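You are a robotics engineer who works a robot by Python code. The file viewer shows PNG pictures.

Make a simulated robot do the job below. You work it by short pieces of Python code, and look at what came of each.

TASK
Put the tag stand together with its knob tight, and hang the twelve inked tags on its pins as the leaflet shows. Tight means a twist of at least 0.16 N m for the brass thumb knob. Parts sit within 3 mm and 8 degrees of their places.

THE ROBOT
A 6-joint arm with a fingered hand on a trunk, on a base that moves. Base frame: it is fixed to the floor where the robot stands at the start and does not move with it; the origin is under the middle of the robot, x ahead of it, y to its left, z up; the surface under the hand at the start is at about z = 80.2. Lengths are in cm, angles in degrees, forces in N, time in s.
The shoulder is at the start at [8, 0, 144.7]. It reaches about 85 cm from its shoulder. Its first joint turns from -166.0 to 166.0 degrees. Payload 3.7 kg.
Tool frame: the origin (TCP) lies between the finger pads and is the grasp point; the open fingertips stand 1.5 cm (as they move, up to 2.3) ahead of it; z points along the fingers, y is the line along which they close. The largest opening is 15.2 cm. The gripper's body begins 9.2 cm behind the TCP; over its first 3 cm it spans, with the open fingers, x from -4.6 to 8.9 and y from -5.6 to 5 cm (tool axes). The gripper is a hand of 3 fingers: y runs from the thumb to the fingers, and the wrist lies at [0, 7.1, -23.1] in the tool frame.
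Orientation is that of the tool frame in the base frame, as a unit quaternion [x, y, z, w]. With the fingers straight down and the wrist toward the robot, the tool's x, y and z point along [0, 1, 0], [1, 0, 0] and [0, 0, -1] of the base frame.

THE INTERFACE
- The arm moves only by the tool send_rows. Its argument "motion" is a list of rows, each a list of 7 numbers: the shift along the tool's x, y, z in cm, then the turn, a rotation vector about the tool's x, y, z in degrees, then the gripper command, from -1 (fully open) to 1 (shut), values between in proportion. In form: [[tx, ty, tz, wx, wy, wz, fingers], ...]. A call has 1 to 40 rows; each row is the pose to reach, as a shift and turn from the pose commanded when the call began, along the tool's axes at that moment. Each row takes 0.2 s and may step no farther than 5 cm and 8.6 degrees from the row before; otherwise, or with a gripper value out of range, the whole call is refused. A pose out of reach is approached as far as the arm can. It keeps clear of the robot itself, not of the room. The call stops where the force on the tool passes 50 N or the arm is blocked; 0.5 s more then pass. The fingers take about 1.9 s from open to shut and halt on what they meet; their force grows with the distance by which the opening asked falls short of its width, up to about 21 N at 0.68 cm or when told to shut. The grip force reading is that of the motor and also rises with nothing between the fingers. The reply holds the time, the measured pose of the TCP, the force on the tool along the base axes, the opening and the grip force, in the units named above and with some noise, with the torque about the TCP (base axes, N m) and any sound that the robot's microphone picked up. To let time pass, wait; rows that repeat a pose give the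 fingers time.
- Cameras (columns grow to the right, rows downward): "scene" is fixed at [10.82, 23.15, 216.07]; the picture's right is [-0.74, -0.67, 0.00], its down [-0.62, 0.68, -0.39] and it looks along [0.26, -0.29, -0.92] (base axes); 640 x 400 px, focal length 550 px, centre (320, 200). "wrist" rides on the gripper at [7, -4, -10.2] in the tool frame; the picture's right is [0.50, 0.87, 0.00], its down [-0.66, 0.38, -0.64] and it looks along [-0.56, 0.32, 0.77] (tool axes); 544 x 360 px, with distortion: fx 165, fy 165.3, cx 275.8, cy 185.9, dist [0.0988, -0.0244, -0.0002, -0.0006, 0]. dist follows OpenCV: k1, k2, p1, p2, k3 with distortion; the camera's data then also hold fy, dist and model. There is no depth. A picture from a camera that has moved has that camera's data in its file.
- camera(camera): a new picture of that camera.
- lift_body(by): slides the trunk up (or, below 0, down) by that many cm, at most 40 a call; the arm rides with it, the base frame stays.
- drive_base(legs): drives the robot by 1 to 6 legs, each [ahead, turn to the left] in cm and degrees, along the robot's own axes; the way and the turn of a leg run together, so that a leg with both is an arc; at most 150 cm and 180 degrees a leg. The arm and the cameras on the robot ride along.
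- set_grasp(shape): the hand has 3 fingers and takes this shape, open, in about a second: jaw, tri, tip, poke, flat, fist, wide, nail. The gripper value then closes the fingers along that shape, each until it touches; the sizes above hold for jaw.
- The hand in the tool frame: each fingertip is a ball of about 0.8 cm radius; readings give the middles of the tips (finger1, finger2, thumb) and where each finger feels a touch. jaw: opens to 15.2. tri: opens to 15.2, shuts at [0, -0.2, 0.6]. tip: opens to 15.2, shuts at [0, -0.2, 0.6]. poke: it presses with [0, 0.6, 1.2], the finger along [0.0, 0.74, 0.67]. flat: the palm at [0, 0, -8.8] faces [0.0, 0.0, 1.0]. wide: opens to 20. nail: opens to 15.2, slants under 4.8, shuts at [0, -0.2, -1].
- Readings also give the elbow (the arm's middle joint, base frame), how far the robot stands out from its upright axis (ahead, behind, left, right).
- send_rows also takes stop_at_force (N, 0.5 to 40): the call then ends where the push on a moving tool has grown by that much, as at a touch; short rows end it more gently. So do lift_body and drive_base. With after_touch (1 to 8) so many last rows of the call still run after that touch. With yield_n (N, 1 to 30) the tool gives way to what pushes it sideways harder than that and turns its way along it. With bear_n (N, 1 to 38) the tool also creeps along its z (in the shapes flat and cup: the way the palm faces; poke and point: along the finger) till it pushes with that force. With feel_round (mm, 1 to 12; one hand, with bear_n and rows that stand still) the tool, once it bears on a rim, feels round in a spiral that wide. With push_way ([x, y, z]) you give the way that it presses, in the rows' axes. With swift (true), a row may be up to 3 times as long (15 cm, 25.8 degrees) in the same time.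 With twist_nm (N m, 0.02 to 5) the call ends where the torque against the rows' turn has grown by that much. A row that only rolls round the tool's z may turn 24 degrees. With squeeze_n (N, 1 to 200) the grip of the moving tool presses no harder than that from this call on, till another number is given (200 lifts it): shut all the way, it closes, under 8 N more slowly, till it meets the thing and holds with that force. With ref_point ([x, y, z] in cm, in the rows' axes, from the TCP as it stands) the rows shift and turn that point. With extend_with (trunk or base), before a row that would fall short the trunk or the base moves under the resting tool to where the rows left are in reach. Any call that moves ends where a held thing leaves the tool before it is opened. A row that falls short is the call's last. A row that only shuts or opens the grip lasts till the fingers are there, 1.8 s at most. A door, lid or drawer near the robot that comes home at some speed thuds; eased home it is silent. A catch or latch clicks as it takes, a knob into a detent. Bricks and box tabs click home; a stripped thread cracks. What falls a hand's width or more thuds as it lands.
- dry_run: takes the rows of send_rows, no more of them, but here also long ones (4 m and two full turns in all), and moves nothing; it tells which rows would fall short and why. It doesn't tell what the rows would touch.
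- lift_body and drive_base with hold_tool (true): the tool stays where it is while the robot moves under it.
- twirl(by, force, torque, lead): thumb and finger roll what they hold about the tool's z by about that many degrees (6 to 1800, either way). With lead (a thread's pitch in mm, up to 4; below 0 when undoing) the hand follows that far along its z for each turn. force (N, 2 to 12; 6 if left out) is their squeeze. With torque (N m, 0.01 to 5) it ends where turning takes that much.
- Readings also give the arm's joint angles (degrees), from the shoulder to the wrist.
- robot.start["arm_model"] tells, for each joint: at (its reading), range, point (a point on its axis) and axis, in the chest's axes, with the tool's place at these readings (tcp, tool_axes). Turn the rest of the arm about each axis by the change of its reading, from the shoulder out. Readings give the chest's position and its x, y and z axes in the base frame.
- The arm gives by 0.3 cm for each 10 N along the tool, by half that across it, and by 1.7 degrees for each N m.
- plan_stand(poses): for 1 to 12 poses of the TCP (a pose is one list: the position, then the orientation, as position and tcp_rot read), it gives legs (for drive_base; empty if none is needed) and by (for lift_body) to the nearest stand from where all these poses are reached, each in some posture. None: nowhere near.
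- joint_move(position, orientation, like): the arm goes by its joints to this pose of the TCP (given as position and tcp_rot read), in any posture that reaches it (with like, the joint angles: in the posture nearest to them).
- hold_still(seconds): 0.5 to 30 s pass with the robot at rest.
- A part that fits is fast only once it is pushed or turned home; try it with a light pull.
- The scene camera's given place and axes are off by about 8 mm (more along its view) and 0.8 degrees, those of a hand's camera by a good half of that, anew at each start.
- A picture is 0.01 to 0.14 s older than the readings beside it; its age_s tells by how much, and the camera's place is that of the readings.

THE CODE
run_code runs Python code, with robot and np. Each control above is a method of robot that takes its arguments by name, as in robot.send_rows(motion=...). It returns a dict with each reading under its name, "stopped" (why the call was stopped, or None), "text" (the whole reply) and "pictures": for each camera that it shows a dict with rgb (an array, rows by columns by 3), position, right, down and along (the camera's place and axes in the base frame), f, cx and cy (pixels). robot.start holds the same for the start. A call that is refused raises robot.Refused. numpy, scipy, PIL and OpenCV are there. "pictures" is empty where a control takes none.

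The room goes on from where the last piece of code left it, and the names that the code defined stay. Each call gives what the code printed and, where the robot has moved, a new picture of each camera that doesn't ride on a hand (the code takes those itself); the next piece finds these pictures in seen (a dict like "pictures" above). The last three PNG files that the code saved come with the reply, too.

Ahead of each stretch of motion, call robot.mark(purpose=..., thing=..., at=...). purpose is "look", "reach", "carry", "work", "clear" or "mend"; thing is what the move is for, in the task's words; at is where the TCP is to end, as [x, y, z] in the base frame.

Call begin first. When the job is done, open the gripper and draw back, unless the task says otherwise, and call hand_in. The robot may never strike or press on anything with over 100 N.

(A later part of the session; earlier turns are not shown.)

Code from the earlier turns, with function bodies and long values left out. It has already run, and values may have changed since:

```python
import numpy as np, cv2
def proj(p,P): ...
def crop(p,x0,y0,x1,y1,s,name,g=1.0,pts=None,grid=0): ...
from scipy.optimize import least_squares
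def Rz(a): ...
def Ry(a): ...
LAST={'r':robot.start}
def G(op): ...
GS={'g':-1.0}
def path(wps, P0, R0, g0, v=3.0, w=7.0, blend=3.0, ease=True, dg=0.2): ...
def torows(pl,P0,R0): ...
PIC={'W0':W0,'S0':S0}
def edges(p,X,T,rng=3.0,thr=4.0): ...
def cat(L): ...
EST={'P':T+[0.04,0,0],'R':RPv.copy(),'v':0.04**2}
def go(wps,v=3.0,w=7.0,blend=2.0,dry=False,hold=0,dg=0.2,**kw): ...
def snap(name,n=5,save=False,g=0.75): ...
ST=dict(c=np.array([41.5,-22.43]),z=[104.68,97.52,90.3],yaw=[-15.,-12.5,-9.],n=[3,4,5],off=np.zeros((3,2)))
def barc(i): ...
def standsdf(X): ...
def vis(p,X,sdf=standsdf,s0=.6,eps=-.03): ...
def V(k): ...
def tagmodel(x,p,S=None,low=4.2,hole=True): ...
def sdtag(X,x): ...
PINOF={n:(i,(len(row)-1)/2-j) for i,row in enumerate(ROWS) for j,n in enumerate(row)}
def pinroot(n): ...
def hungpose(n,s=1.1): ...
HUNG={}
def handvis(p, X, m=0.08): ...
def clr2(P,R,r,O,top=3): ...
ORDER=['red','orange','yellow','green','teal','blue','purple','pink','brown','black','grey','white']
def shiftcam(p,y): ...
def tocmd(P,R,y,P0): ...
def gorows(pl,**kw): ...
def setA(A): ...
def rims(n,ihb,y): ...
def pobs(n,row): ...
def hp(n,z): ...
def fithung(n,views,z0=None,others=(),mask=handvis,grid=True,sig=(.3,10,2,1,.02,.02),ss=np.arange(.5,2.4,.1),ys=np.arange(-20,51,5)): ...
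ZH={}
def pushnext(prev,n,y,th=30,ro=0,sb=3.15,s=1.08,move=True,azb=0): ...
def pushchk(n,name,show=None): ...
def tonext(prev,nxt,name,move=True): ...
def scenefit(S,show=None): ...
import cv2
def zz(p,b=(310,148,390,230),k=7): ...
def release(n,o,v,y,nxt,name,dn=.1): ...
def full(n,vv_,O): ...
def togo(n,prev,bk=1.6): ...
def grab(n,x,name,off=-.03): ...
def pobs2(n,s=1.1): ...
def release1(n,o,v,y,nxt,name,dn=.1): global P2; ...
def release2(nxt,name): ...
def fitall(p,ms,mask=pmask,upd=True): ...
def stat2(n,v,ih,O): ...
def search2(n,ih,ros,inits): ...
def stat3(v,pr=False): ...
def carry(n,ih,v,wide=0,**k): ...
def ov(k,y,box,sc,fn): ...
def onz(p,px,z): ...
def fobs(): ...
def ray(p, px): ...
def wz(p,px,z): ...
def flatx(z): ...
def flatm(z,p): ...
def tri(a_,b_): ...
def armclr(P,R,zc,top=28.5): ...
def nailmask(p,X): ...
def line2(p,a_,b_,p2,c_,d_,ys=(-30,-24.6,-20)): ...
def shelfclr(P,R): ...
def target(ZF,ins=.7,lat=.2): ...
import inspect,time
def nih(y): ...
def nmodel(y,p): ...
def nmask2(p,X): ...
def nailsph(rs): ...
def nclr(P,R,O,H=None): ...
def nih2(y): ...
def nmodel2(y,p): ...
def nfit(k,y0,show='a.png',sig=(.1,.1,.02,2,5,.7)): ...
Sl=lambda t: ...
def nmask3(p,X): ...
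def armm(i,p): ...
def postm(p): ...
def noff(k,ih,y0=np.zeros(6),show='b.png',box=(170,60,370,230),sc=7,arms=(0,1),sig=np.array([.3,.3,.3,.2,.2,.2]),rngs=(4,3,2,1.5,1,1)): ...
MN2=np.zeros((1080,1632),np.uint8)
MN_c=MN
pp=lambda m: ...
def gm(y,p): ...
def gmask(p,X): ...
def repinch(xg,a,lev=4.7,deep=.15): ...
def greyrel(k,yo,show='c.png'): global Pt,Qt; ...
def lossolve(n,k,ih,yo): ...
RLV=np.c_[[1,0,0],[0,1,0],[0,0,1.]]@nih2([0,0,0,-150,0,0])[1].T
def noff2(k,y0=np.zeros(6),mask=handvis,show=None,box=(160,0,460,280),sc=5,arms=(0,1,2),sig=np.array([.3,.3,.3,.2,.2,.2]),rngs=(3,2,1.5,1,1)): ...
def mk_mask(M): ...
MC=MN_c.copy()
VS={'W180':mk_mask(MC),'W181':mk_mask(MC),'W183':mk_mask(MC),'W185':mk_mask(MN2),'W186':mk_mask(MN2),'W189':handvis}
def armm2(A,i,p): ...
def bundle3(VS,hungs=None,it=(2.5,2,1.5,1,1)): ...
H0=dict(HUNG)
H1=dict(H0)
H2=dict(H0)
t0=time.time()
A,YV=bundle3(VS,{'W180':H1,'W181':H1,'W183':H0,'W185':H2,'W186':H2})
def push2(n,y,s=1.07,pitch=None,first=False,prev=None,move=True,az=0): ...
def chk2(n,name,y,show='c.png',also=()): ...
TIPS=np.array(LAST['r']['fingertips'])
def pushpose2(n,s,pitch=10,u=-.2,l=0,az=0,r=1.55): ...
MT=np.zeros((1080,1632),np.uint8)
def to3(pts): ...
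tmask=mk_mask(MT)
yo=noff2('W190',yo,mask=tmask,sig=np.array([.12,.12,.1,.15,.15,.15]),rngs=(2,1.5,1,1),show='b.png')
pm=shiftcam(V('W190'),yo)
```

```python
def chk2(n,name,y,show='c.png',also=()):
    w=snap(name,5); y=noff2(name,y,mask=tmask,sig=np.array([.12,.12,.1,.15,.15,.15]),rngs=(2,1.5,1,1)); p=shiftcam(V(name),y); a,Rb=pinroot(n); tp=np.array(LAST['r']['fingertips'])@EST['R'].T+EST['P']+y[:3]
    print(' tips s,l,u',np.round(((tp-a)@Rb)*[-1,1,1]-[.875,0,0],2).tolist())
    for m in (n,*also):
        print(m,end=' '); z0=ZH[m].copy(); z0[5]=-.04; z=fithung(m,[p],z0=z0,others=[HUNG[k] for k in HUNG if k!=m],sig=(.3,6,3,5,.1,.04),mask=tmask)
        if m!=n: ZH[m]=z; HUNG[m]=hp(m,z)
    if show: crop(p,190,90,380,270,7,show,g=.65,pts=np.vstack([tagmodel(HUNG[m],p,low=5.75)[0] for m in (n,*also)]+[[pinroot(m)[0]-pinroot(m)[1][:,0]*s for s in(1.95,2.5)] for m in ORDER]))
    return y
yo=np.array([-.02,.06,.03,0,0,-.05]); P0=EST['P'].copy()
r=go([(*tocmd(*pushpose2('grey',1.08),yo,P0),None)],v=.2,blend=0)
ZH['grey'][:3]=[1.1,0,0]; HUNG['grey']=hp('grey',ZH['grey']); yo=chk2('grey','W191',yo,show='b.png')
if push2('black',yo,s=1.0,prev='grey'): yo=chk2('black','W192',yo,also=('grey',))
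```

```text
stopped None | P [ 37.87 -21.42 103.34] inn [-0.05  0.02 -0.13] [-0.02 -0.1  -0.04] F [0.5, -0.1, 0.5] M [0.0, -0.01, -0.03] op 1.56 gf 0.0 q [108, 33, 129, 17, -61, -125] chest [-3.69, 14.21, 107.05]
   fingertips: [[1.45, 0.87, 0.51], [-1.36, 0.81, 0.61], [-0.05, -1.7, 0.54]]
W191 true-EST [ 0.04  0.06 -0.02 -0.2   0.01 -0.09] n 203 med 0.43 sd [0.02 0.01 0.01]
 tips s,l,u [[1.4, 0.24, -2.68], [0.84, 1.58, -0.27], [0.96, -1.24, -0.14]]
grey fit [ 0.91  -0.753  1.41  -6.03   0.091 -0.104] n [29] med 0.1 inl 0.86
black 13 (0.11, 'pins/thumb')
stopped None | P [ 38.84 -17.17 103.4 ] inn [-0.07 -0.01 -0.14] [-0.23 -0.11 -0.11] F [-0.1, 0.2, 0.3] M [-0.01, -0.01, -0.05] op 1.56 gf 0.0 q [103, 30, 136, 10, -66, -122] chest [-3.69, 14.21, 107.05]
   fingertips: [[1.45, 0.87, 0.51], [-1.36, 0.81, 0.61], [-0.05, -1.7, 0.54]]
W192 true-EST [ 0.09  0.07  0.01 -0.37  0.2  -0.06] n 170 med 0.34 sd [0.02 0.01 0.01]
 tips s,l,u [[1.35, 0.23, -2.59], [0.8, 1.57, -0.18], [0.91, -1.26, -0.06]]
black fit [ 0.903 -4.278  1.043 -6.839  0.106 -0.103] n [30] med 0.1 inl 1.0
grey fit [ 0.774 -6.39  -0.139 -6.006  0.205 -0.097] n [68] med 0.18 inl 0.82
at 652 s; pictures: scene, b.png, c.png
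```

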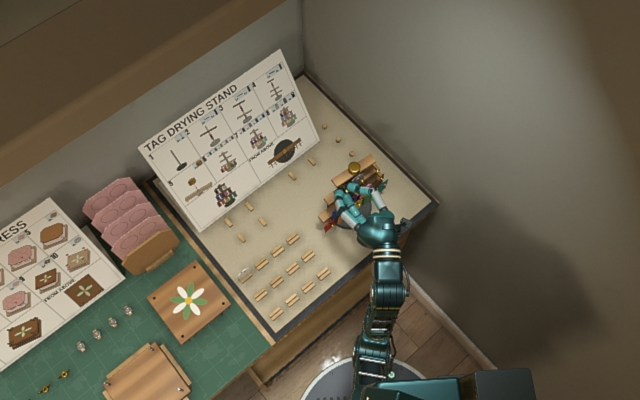

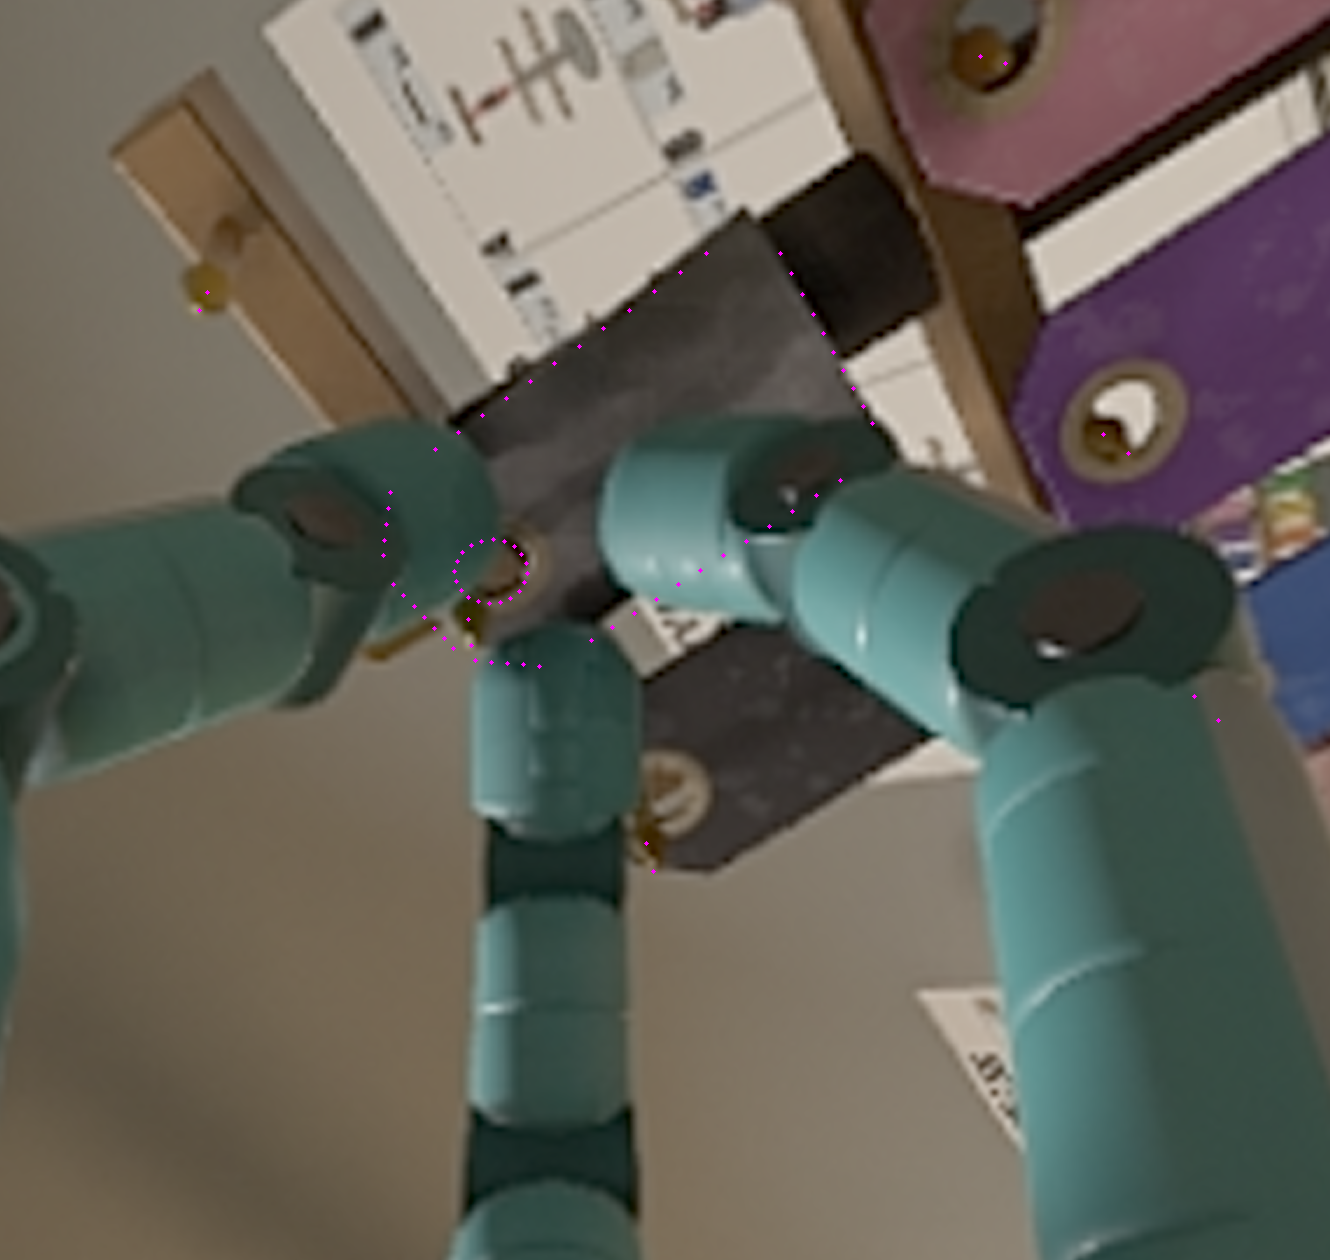

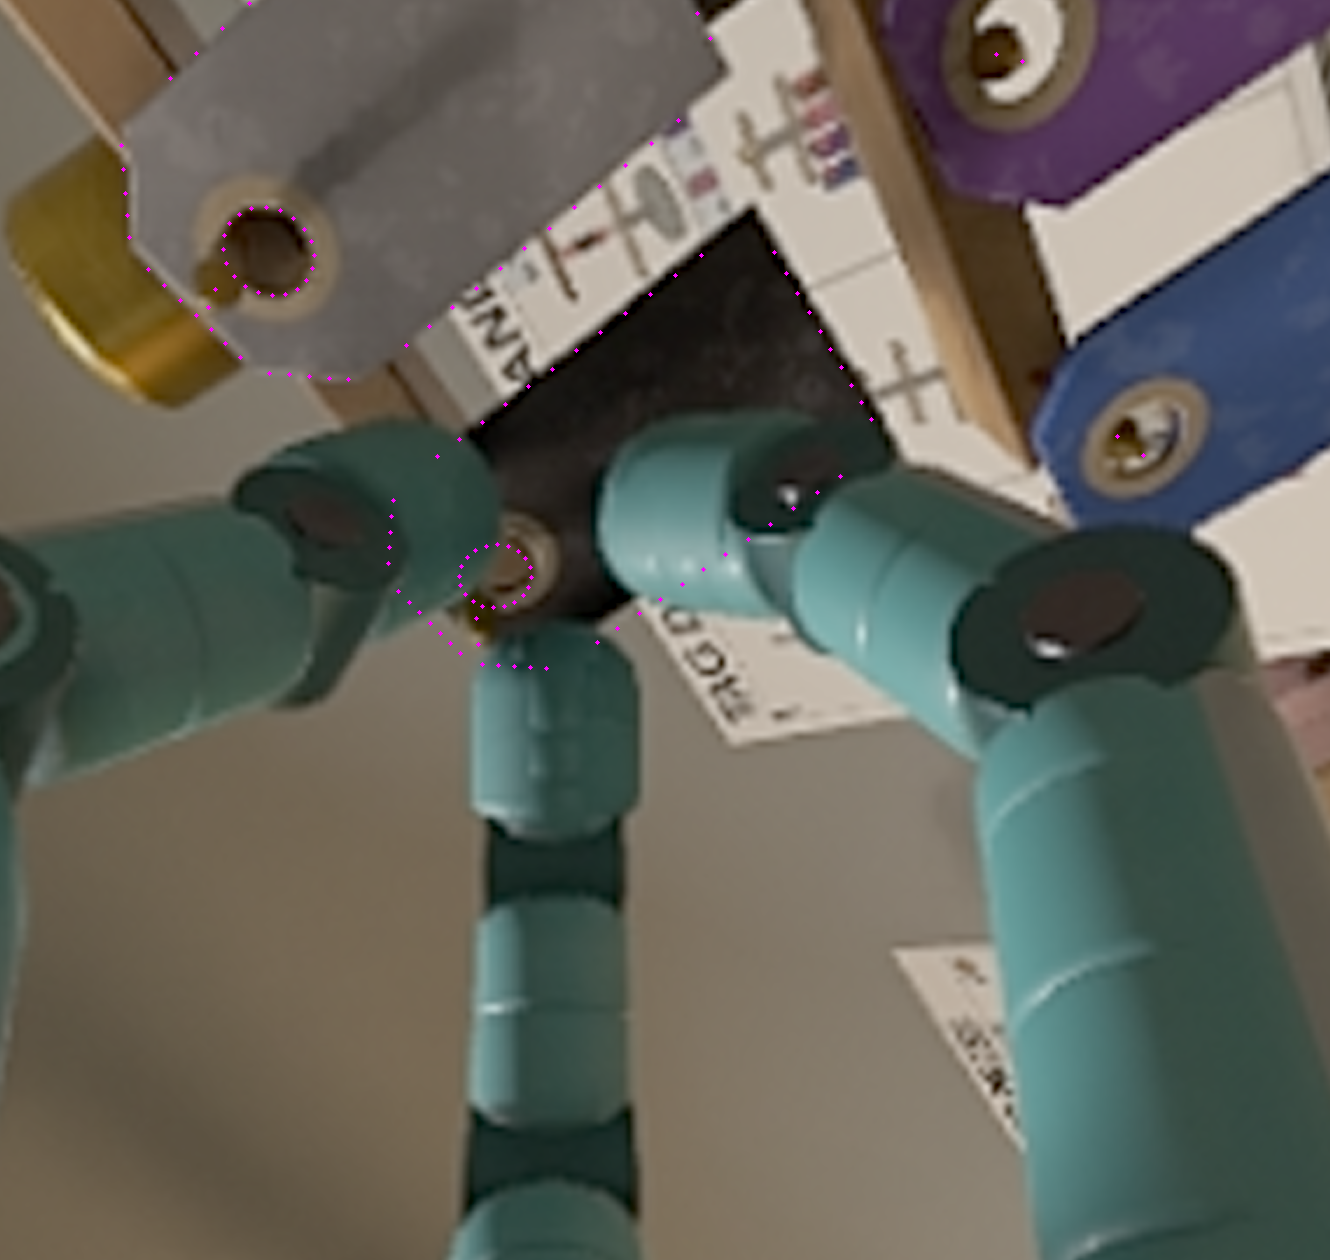

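```python
TIPS=np.array(LAST['r']['fingertips'])
for m in('grey','black'): ZH[m]=np.array([.9,-3,0,-5.5,.12,-.05]); HUNG[m]=hp(m,ZH[m])
for m,s_ in(('blue',1.88),('purple',1.85),('pink',1.7),('brown',1.8)): ZH[m][0]=s_; HUNG[m]=hp(m,ZH[m])
yo=np.array([.04,.06,.03,-.1,.05,-.05])
if push2('blue',yo,s=1.13,prev='black'): yo=chk2('blue','W193',yo,also=('black',))
```

```text
blue 15 (0.09, 'purple/thumb')
stopped None | P [ 38.88 -15.2   96.05] inn [-0.15 -0.    0.01] [ 0.01 -0.06  0.26] F [-0.3, -0.5, -0.3] M [-0.01, 0.02, 0.0] op 1.56 gf 0.1 q [104, 17, 134, 18, -52, -128] chest [-3.69, 14.21, 107.05]
   fingertips: [[1.45, 0.87, 0.51], [-1.36, 0.81, 0.61], [-0.05, -1.7, 0.54]]
W193 true-EST [ 0.08  0.04  0.04 -0.21 -0.07 -0.04] n 128 med 0.49 sd [0.02 0.01 0.01]
 tips s,l,u [[1.67, 0.04, -2.65], [1.17, 1.4, -0.24], [1.16, -1.43, -0.12]]
blue fit [ 1.178 -0.744  0.182 -7.192  0.124 -0.101] n [33] med 0.07 inl 0.88
black fit [ 0.586 -2.068 -2.475 -5.102  0.113 -0.052] n [4] med 0.04 inl 1.0
at 655 s; pictures: scene, c.png
```

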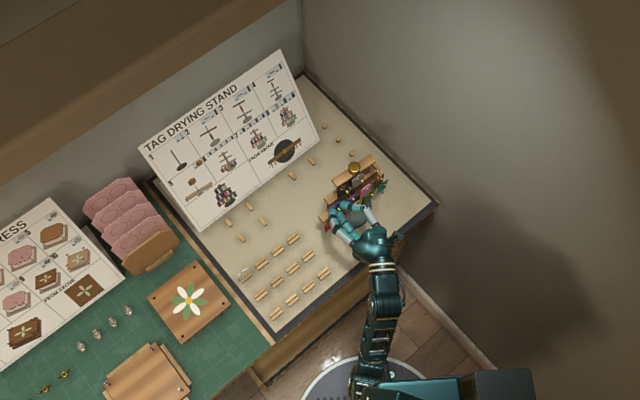

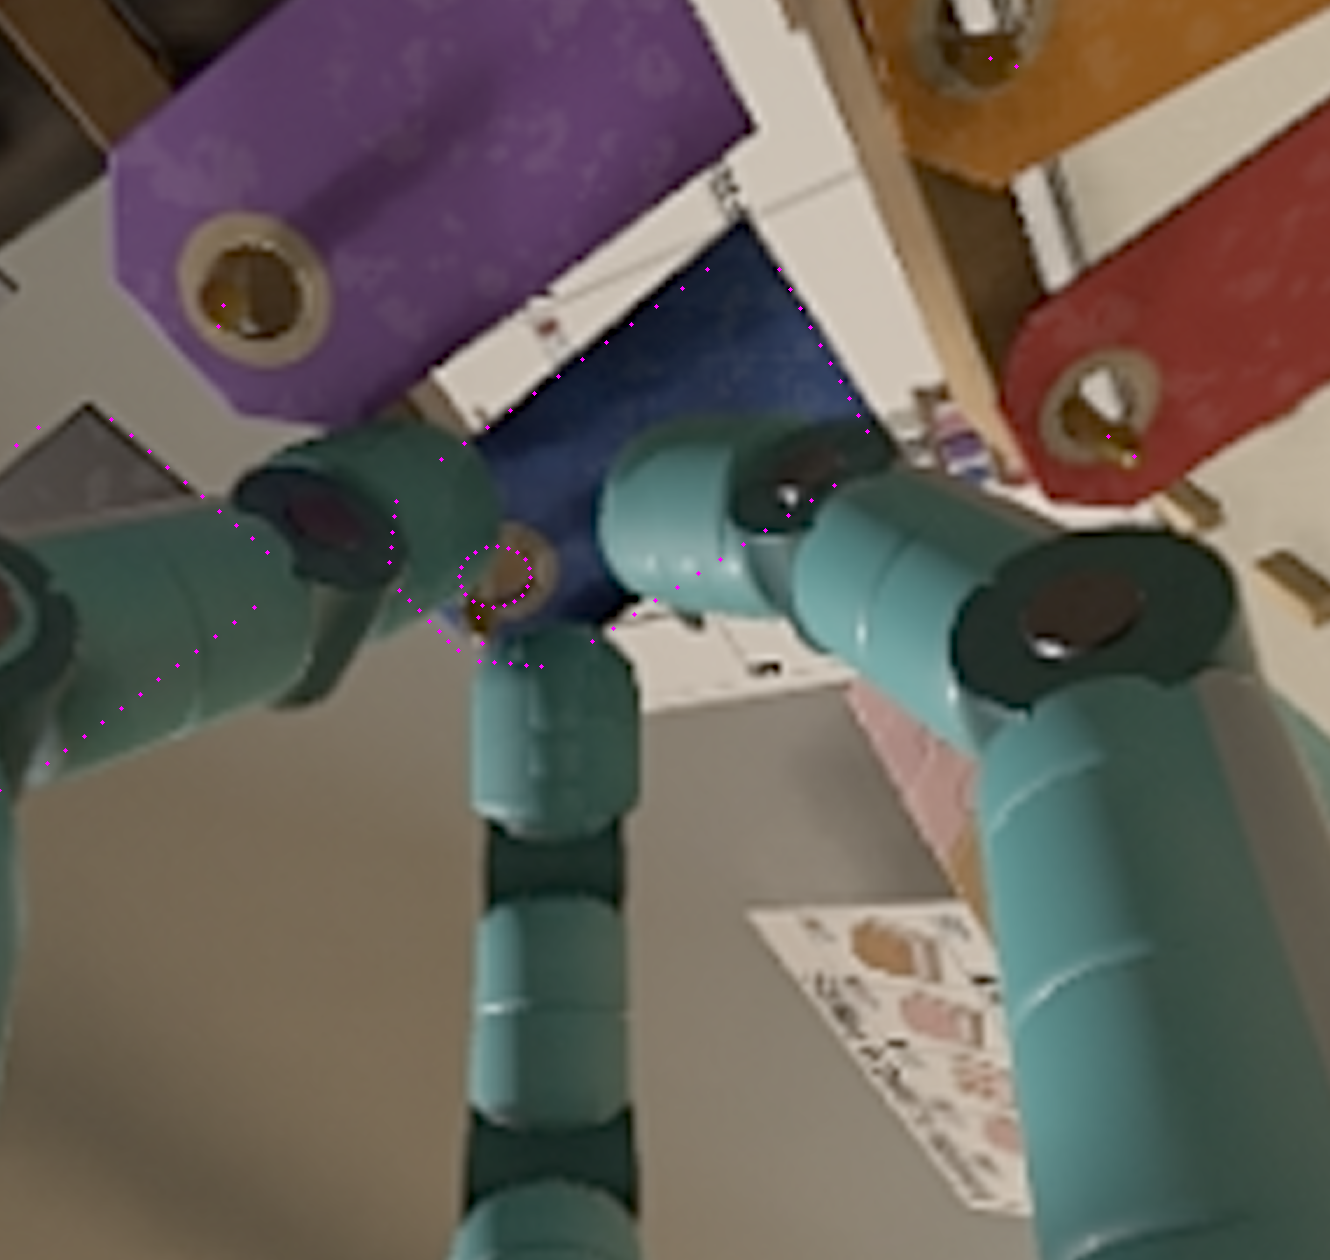

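```python
ZH['black']=np.array([.9,-3,0,-5.5,.12,-.05]); HUNG['black']=hp('black',ZH['black'])
yo=np.array([.06,.05,.035,-.15,0,-.05]); ok=True
for prev,n,k,fn in(('blue','purple','W194','a.png'),('purple','pink','W195','b.png'),('pink','brown','W196','c.png')):
    ok=push2(n,yo,s=1.1,prev=prev)
    if not ok: break
    y_=chk2(n,k,yo,show=fn); yo=(yo+y_)/2
    if LAST['r']['stopped'] or np.abs(np.array(LAST['r']['fingertips'])-TIPS).max()>.12 or 'sound' in LAST['r']['text']: print('check'); break
```

```text
purple 13 (0.28, 'pink/thumb')
stopped None | P [ 38.13 -19.52  96.01] inn [ 0.06 -0.02 -0.04] [ 0.03 -0.15 -0.15] F [0.0, -0.3, 0.0] M [0.02, 0.0, 0.01] op 1.56 gf 0.1 q [109, 21, 127, 25, -49, -133] chest [-3.68, 14.21, 107.05]
   fingertips: [[1.45, 0.87, 0.51], [-1.36, 0.81, 0.61], [-0.05, -1.7, 0.54]]
W194 true-EST [ 0.07  0.07  0.05 -0.03 -0.14  0.02] n 133 med 0.35 sd [0.02 0.01 0.01]
 tips s,l,u [[1.56, 0.07, -2.69], [1.06, 1.43, -0.28], [1.06, -1.4, -0.15]]
purple fit [ 1.114 -1.791  1.254 -6.513  0.061 -0.076] n [31] med 0.05 inl 0.9
pink 13 (0.17, 'brown/thumb')
stopped None | P [ 37.23 -23.79  96.03] inn [-0.01  0.07  0.01] [ 0.15 -0.25 -0.04] F [0.4, 0.4, 0.5] M [-0.01, 0.04, 0.01] op 1.56 gf 0.0 q [113, 25, 119, 32, -47, -138] chest [-3.69, 14.21, 107.05]
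   fingertips: [[1.45, 0.87, 0.51], [-1.36, 0.81, 0.61], [-0.05, -1.7, 0.54]]
W195 true-EST [ 0.11  0.05  0.1  -0.03 -0.03 -0.03] n 128 med 0.32 sd [0.02 0.01 0.01]
 tips s,l,u [[1.57, 0.09, -2.62], [1.06, 1.45, -0.2], [1.06, -1.38, -0.08]]
pink fit [ 1.06   3.429  4.477 -3.496  0.032 -0.07 ] n [28] med 0.21 inl 0.68
brown 13 (0.28, 'pins/thumb')
stopped None | P [ 36.36 -28.12  96.03] inn [0.05 0.01 0.06] [-0.13  0.16 -0.01] F [0.2, -0.5, -0.4] M [0.0, -0.03, 0.01] op 1.56 gf 0.1 q [116, 30, 109, 39, -45, -145] chest [-3.68, 14.2, 107.05]
   fingertips: [[1.45, 0.87, 0.51], [-1.36, 0.81, 0.61], [-0.05, -1.7, 0.54]]
W196 true-EST [-0.   -0.02  0.03 -0.06 -0.03 -0.05] n 165 med 0.31 sd [0.02 0.01 0.01]
 tips s,l,u [[1.66, -0.03, -2.7], [1.15, 1.33, -0.29], [1.15, -1.5, -0.16]]
brown fit [ 1.111 -0.238  1.187 -6.846  0.076 -0.108] n [29] med 0.09 inl 0.9
at 664 s; pictures: scene, a.png, b.png, c.png
```

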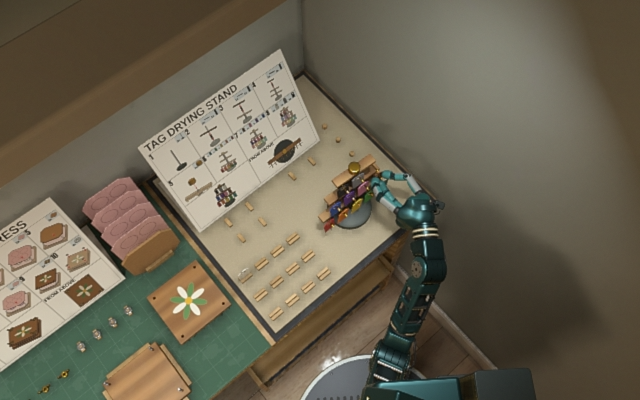

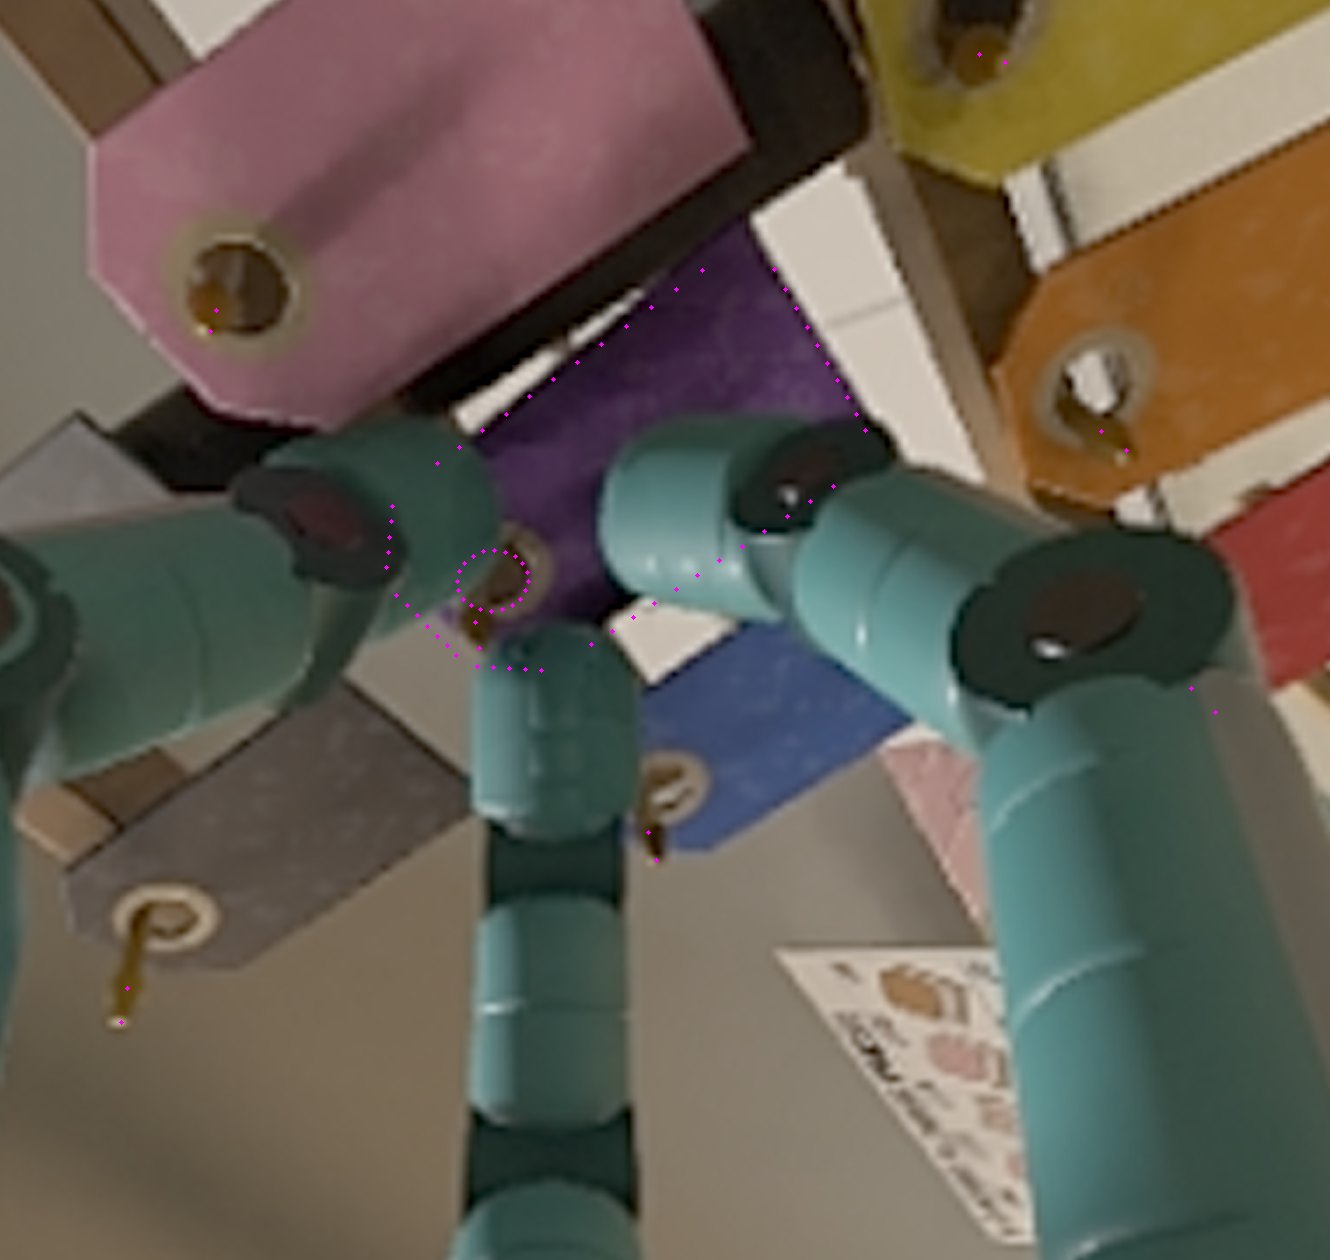

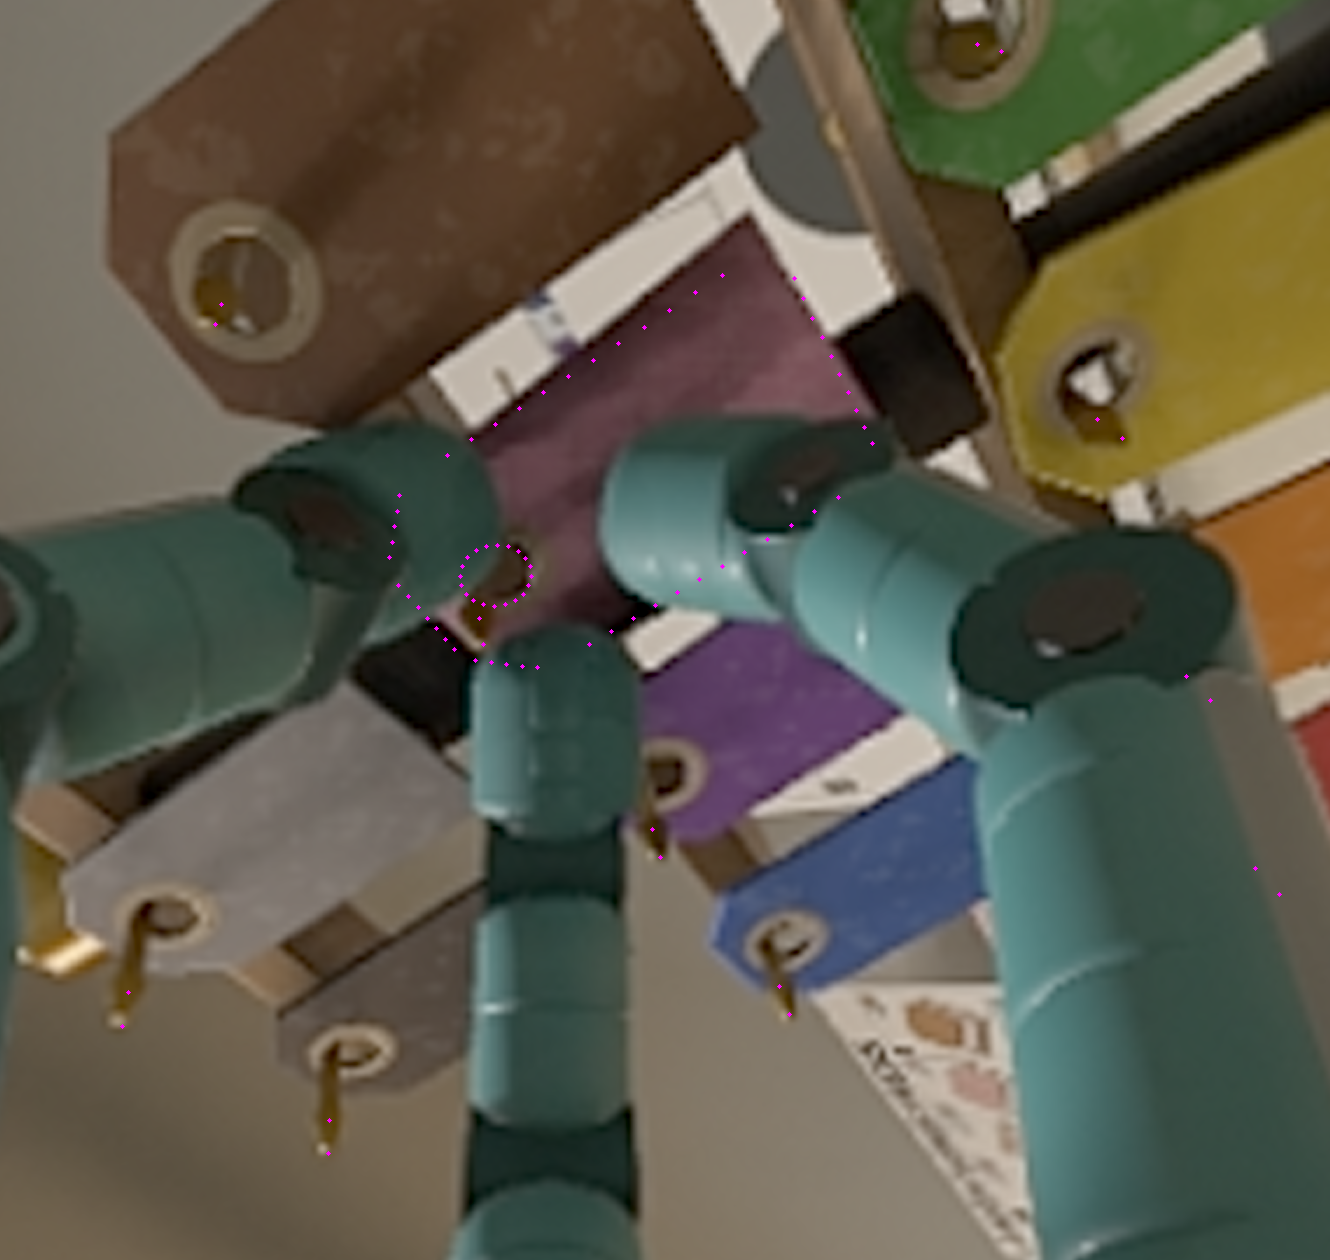

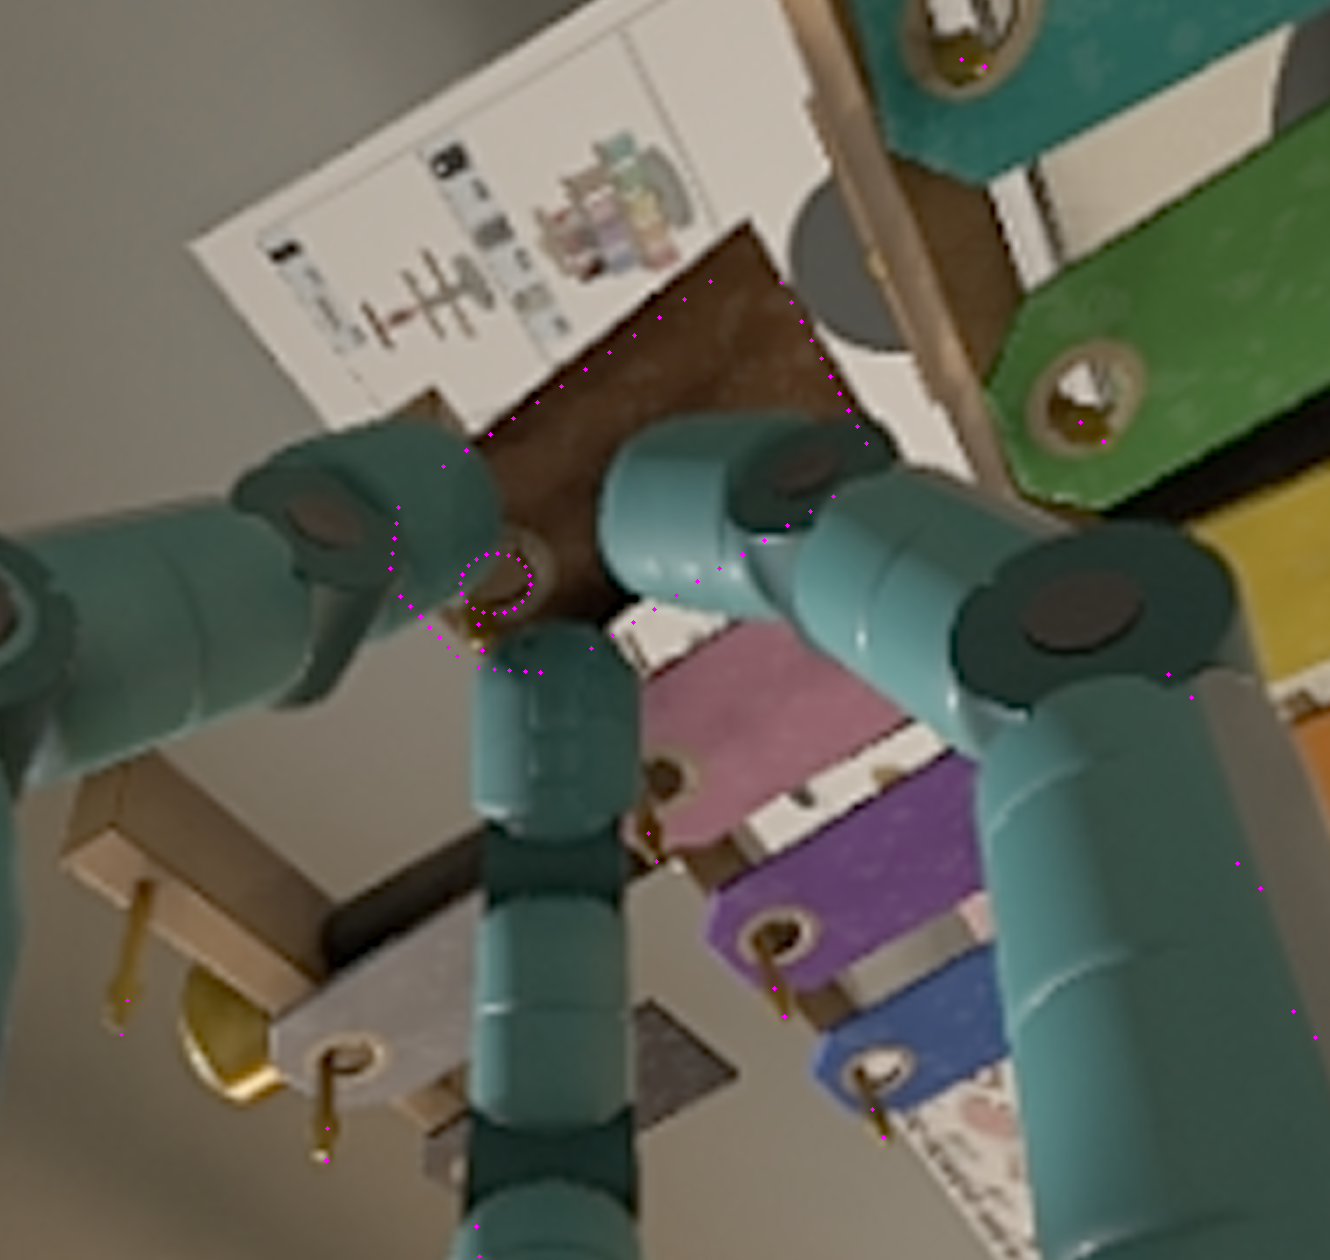

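```python
YV.update({'W193':np.array([.08,.04,.04,-.21,-.07,-.04]),'W194':np.array([.07,.07,.05,-.03,-.14,.02]),'W195':np.array([.11,.05,.1,-.03,-.03,-.03]),'W196':np.array([0,-.02,.03,-.06,-.03,-.05]),'W192':np.array([.09,.07,.01,-.37,.2,-.06]),'W191':np.array([.04,.06,-.02,-.2,.01,-.09]),'W190':np.array([-.04,.07,.02,-.13,0,-.14])})
MT2=MT.copy(); MT2[450:,:620]=0; MT2[780:,:1400]=0
for poly in([(-100,540),(215,470),(300,430),(400,412),(480,440),(515,520),(490,600),(440,640),(320,720),(30,800),(25,1400),(-700,1400),(-700,540)],[(455,680),(490,615),(560,600),(630,630),(655,700),(650,1400),(430,1400)],[(565,520),(590,440),(680,415),(840,415),(1040,520),(1200,520),(1330,800),(1500,1400),(1020,1400),(950,770),(770,650),(640,645),(580,590)]): cv2.fillPoly(MT2,[to3(poly).astype(np.int32)],1)
MT2[880:,:1400]=1; tmask=mk_mask(MT2)
def mfit(m,ks,z0=None,sig=(.3,8,3,5,.1,.06),upd=True,masks={}):
    vs=[shiftcam(V(k),YV[k]) for k in ks]; z0=(ZH[m] if z0 is None else np.array(z0,float)).copy(); z0[5]=-.06; print(m,ks,end=' ')
    mk={id(PIC[k]):masks.get(k,tmask) for k in ks}
    z=fithung(m,vs,z0=z0,others=[HUNG[k] for k in HUNG if k!=m],sig=sig,mask=lambda p,X:mk[id(p['raw'])](p,X))
    if upd: ZH[m]=z; HUNG[m]=hp(m,z)
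    return z
mfit('grey',['W192','W195','W196']); mfit('grey',['W195'],upd=False); mfit('black',['W194','W195']); mfit('black',['W194'],upd=False)
mfit('blue',['W194','W195','W196']); mfit('purple',['W195','W196'])
mfit('red',['W190','W191','W193']); mfit('orange',['W190','W191','W193','W194']); mfit('yellow',['W190','W191','W194','W195']); mfit('green',['W195','W196']); mfit('teal',['W196'])
```

```text
grey ['W192', 'W195', 'W196'] fit [ 0.704 -3.356 -1.198 -5.7    0.199 -0.08 ] n [69, 64, 46] med 0.31 inl 0.71
grey ['W195'] fit [ 0.673 -2.385 -1.191 -4.359  0.159 -0.056] n [63] med 0.16 inl 0.81
black ['W194', 'W195'] fit [ 0.761 -3.975 -1.634 -2.392  0.162 -0.121] n [64, 45] med 0.28 inl 0.77
black ['W194'] fit [ 0.755 -3.581 -2.35  -2.651  0.196 -0.094] n [63] med 0.21 inl 0.67
blue ['W194', 'W195', 'W196'] fit [ 1.077  0.407  0.204 -5.757  0.16  -0.106] n [27, 54, 49] med 0.37 inl 0.65
purple ['W195', 'W196'] fit [ 1.029  0.022  0.946 -6.974  0.008 -0.051] n [24, 55] med 0.14 inl 0.81
red ['W190', 'W191', 'W193'] fit [ 1.009 -0.283  0.715 -6.503  0.256 -0.005] n [61, 61, 71] med 0.18 inl 0.79
orange ['W190', 'W191', 'W193', 'W194'] fit [ 1.277 -0.235  0.747  4.369 -0.216  0.027] n [71, 71, 69, 71] med 0.32 inl 0.67
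yellow ['W190', 'W191', 'W194', 'W195'] fit [ 1.36  -0.548  1.097  5.289 -0.208 -0.015] n [60, 59, 68, 71] med 0.26 inl 0.77
green ['W195', 'W196'] fit [ 1.438 -1.218  1.531 -1.799  0.03   0.068] n [71, 69] med 0.28 inl 0.73
teal ['W196'] fit [ 1.564 -0.933  1.011  5.059 -0.239 -0.042] n [70] med 0.15 inl 0.81
at 664 s; pictures: none, as the robot has not moved
```

```python
yo=np.array([.04,.02,.04,-.08,-.02,-.05])
for prev,n,k,fn in(('brown','teal','W197','a.png'),('teal','green','W198','b.png'),('green','yellow','W199','c.png')):
    if n=='green':
        z=mfit('green',['W195','W196','W197'],upd=False); z2=mfit('green',['W197'],upd=False)
    ok=push2(n,yo,s=1.1,prev=prev)
    if not ok: break
    y_=chk2(n,k,yo,show=fn); YV[k]=y_; yo=(yo+y_)/2
    if LAST['r']['stopped'] or np.abs(np.array(LAST['r']['fingertips'])-TIPS).max()>.12 or 'sound' in LAST['r']['text']: print('check'); break
```

```text
teal 15 (0.27, 'pins/thumb')
stopped None | P [ 36.21 -30.53  88.91] inn [ 0.08  0.02 -0.03] [ 0.25 -0.09  0.21] F [-0.1, -0.2, -0.5] M [0.02, -0.02, 0.02] op 1.56 gf 0.1 q [118, 31, 99, 45, -47, -158] chest [-3.69, 14.21, 107.05]
   fingertips: [[1.45, 0.87, 0.51], [-1.36, 0.81, 0.61], [-0.05, -1.7, 0.54]]
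W197 true-EST [ 0.03  0.1   0.07  0.16  0.04 -0.05] n 117 med 0.28 sd [0.03 0.02 0.02]
 tips s,l,u [[2.01, 0.16, -2.53], [1.09, 1.52, -0.25], [1.08, -1.31, -0.12]]
teal fit [ 0.869 -0.483  0.151  5.622 -0.244 -0.042] n [22] med 0.06 inl 0.95
green ['W195', 'W196', 'W197'] fit [ 1.451 -1.295  1.353 -1.828  0.031  0.067] n [70, 70, 24] med 0.26 inl 0.73
green ['W197'] fit [ 1.498 -0.318 -1.292 -2.079  0.032 -0.051] n [24] med 0.1 inl 0.88
green 13 (0.25, 'pins/thumb')
stopped None | P [ 36.77 -26.24  88.85] inn [-0.16  0.04 -0.12] [0.01 0.28 0.1 ] F [0.4, 1.0, 0.6] M [0.0, 0.0, 0.05] op 1.56 gf 0.0 q [115, 25, 109, 39, -49, -152] chest [-3.69, 14.2, 107.05]
   fingertips: [[1.45, 0.87, 0.51], [-1.36, 0.81, 0.61], [-0.05, -1.7, 0.54]]
W198 true-EST [ 0.07  0.09 -0.03  0.03  0.13  0.05] n 102 med 0.31 sd [0.04 0.02 0.01]
 tips s,l,u [[2.07, 0.09, -2.69], [1.14, 1.45, -0.42], [1.14, -1.38, -0.28]]
green fit [ 1.031 -2.499 -0.036 -6.787  0.177 -0.043] n [29] med 0.06 inl 0.83
yellow 13 (0.28, 'pins/thumb')
stopped None | P [ 37.52 -21.98  88.94] inn [ 0.04 -0.12 -0.02] [0.04 0.3  0.21] F [0.2, -0.3, 0.5] M [-0.03, -0.03, 0.0] op 1.56 gf 0.0 q [112, 21, 118, 33, -51, -147] chest [-3.69, 14.21, 107.05]
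   fingertips: [[1.45, 0.87, 0.51], [-1.36, 0.81, 0.61], [-0.05, -1.7, 0.54]]
W199 true-EST [ 0.16  0.1  -0.01 -0.05 -0.26 -0.25] n 150 med 0.33 sd [0.02 0.01 0.01]
 tips s,l,u [[1.9, 0.04, -2.58], [0.97, 1.41, -0.3], [0.97, -1.42, -0.16]]
yellow fit [ 0.773 -1.731 -0.194  5.75  -0.26  -0.028] n [22] med 0.06 inl 0.95
at 674 s; pictures: scene, a.png, b.png, c.png
```

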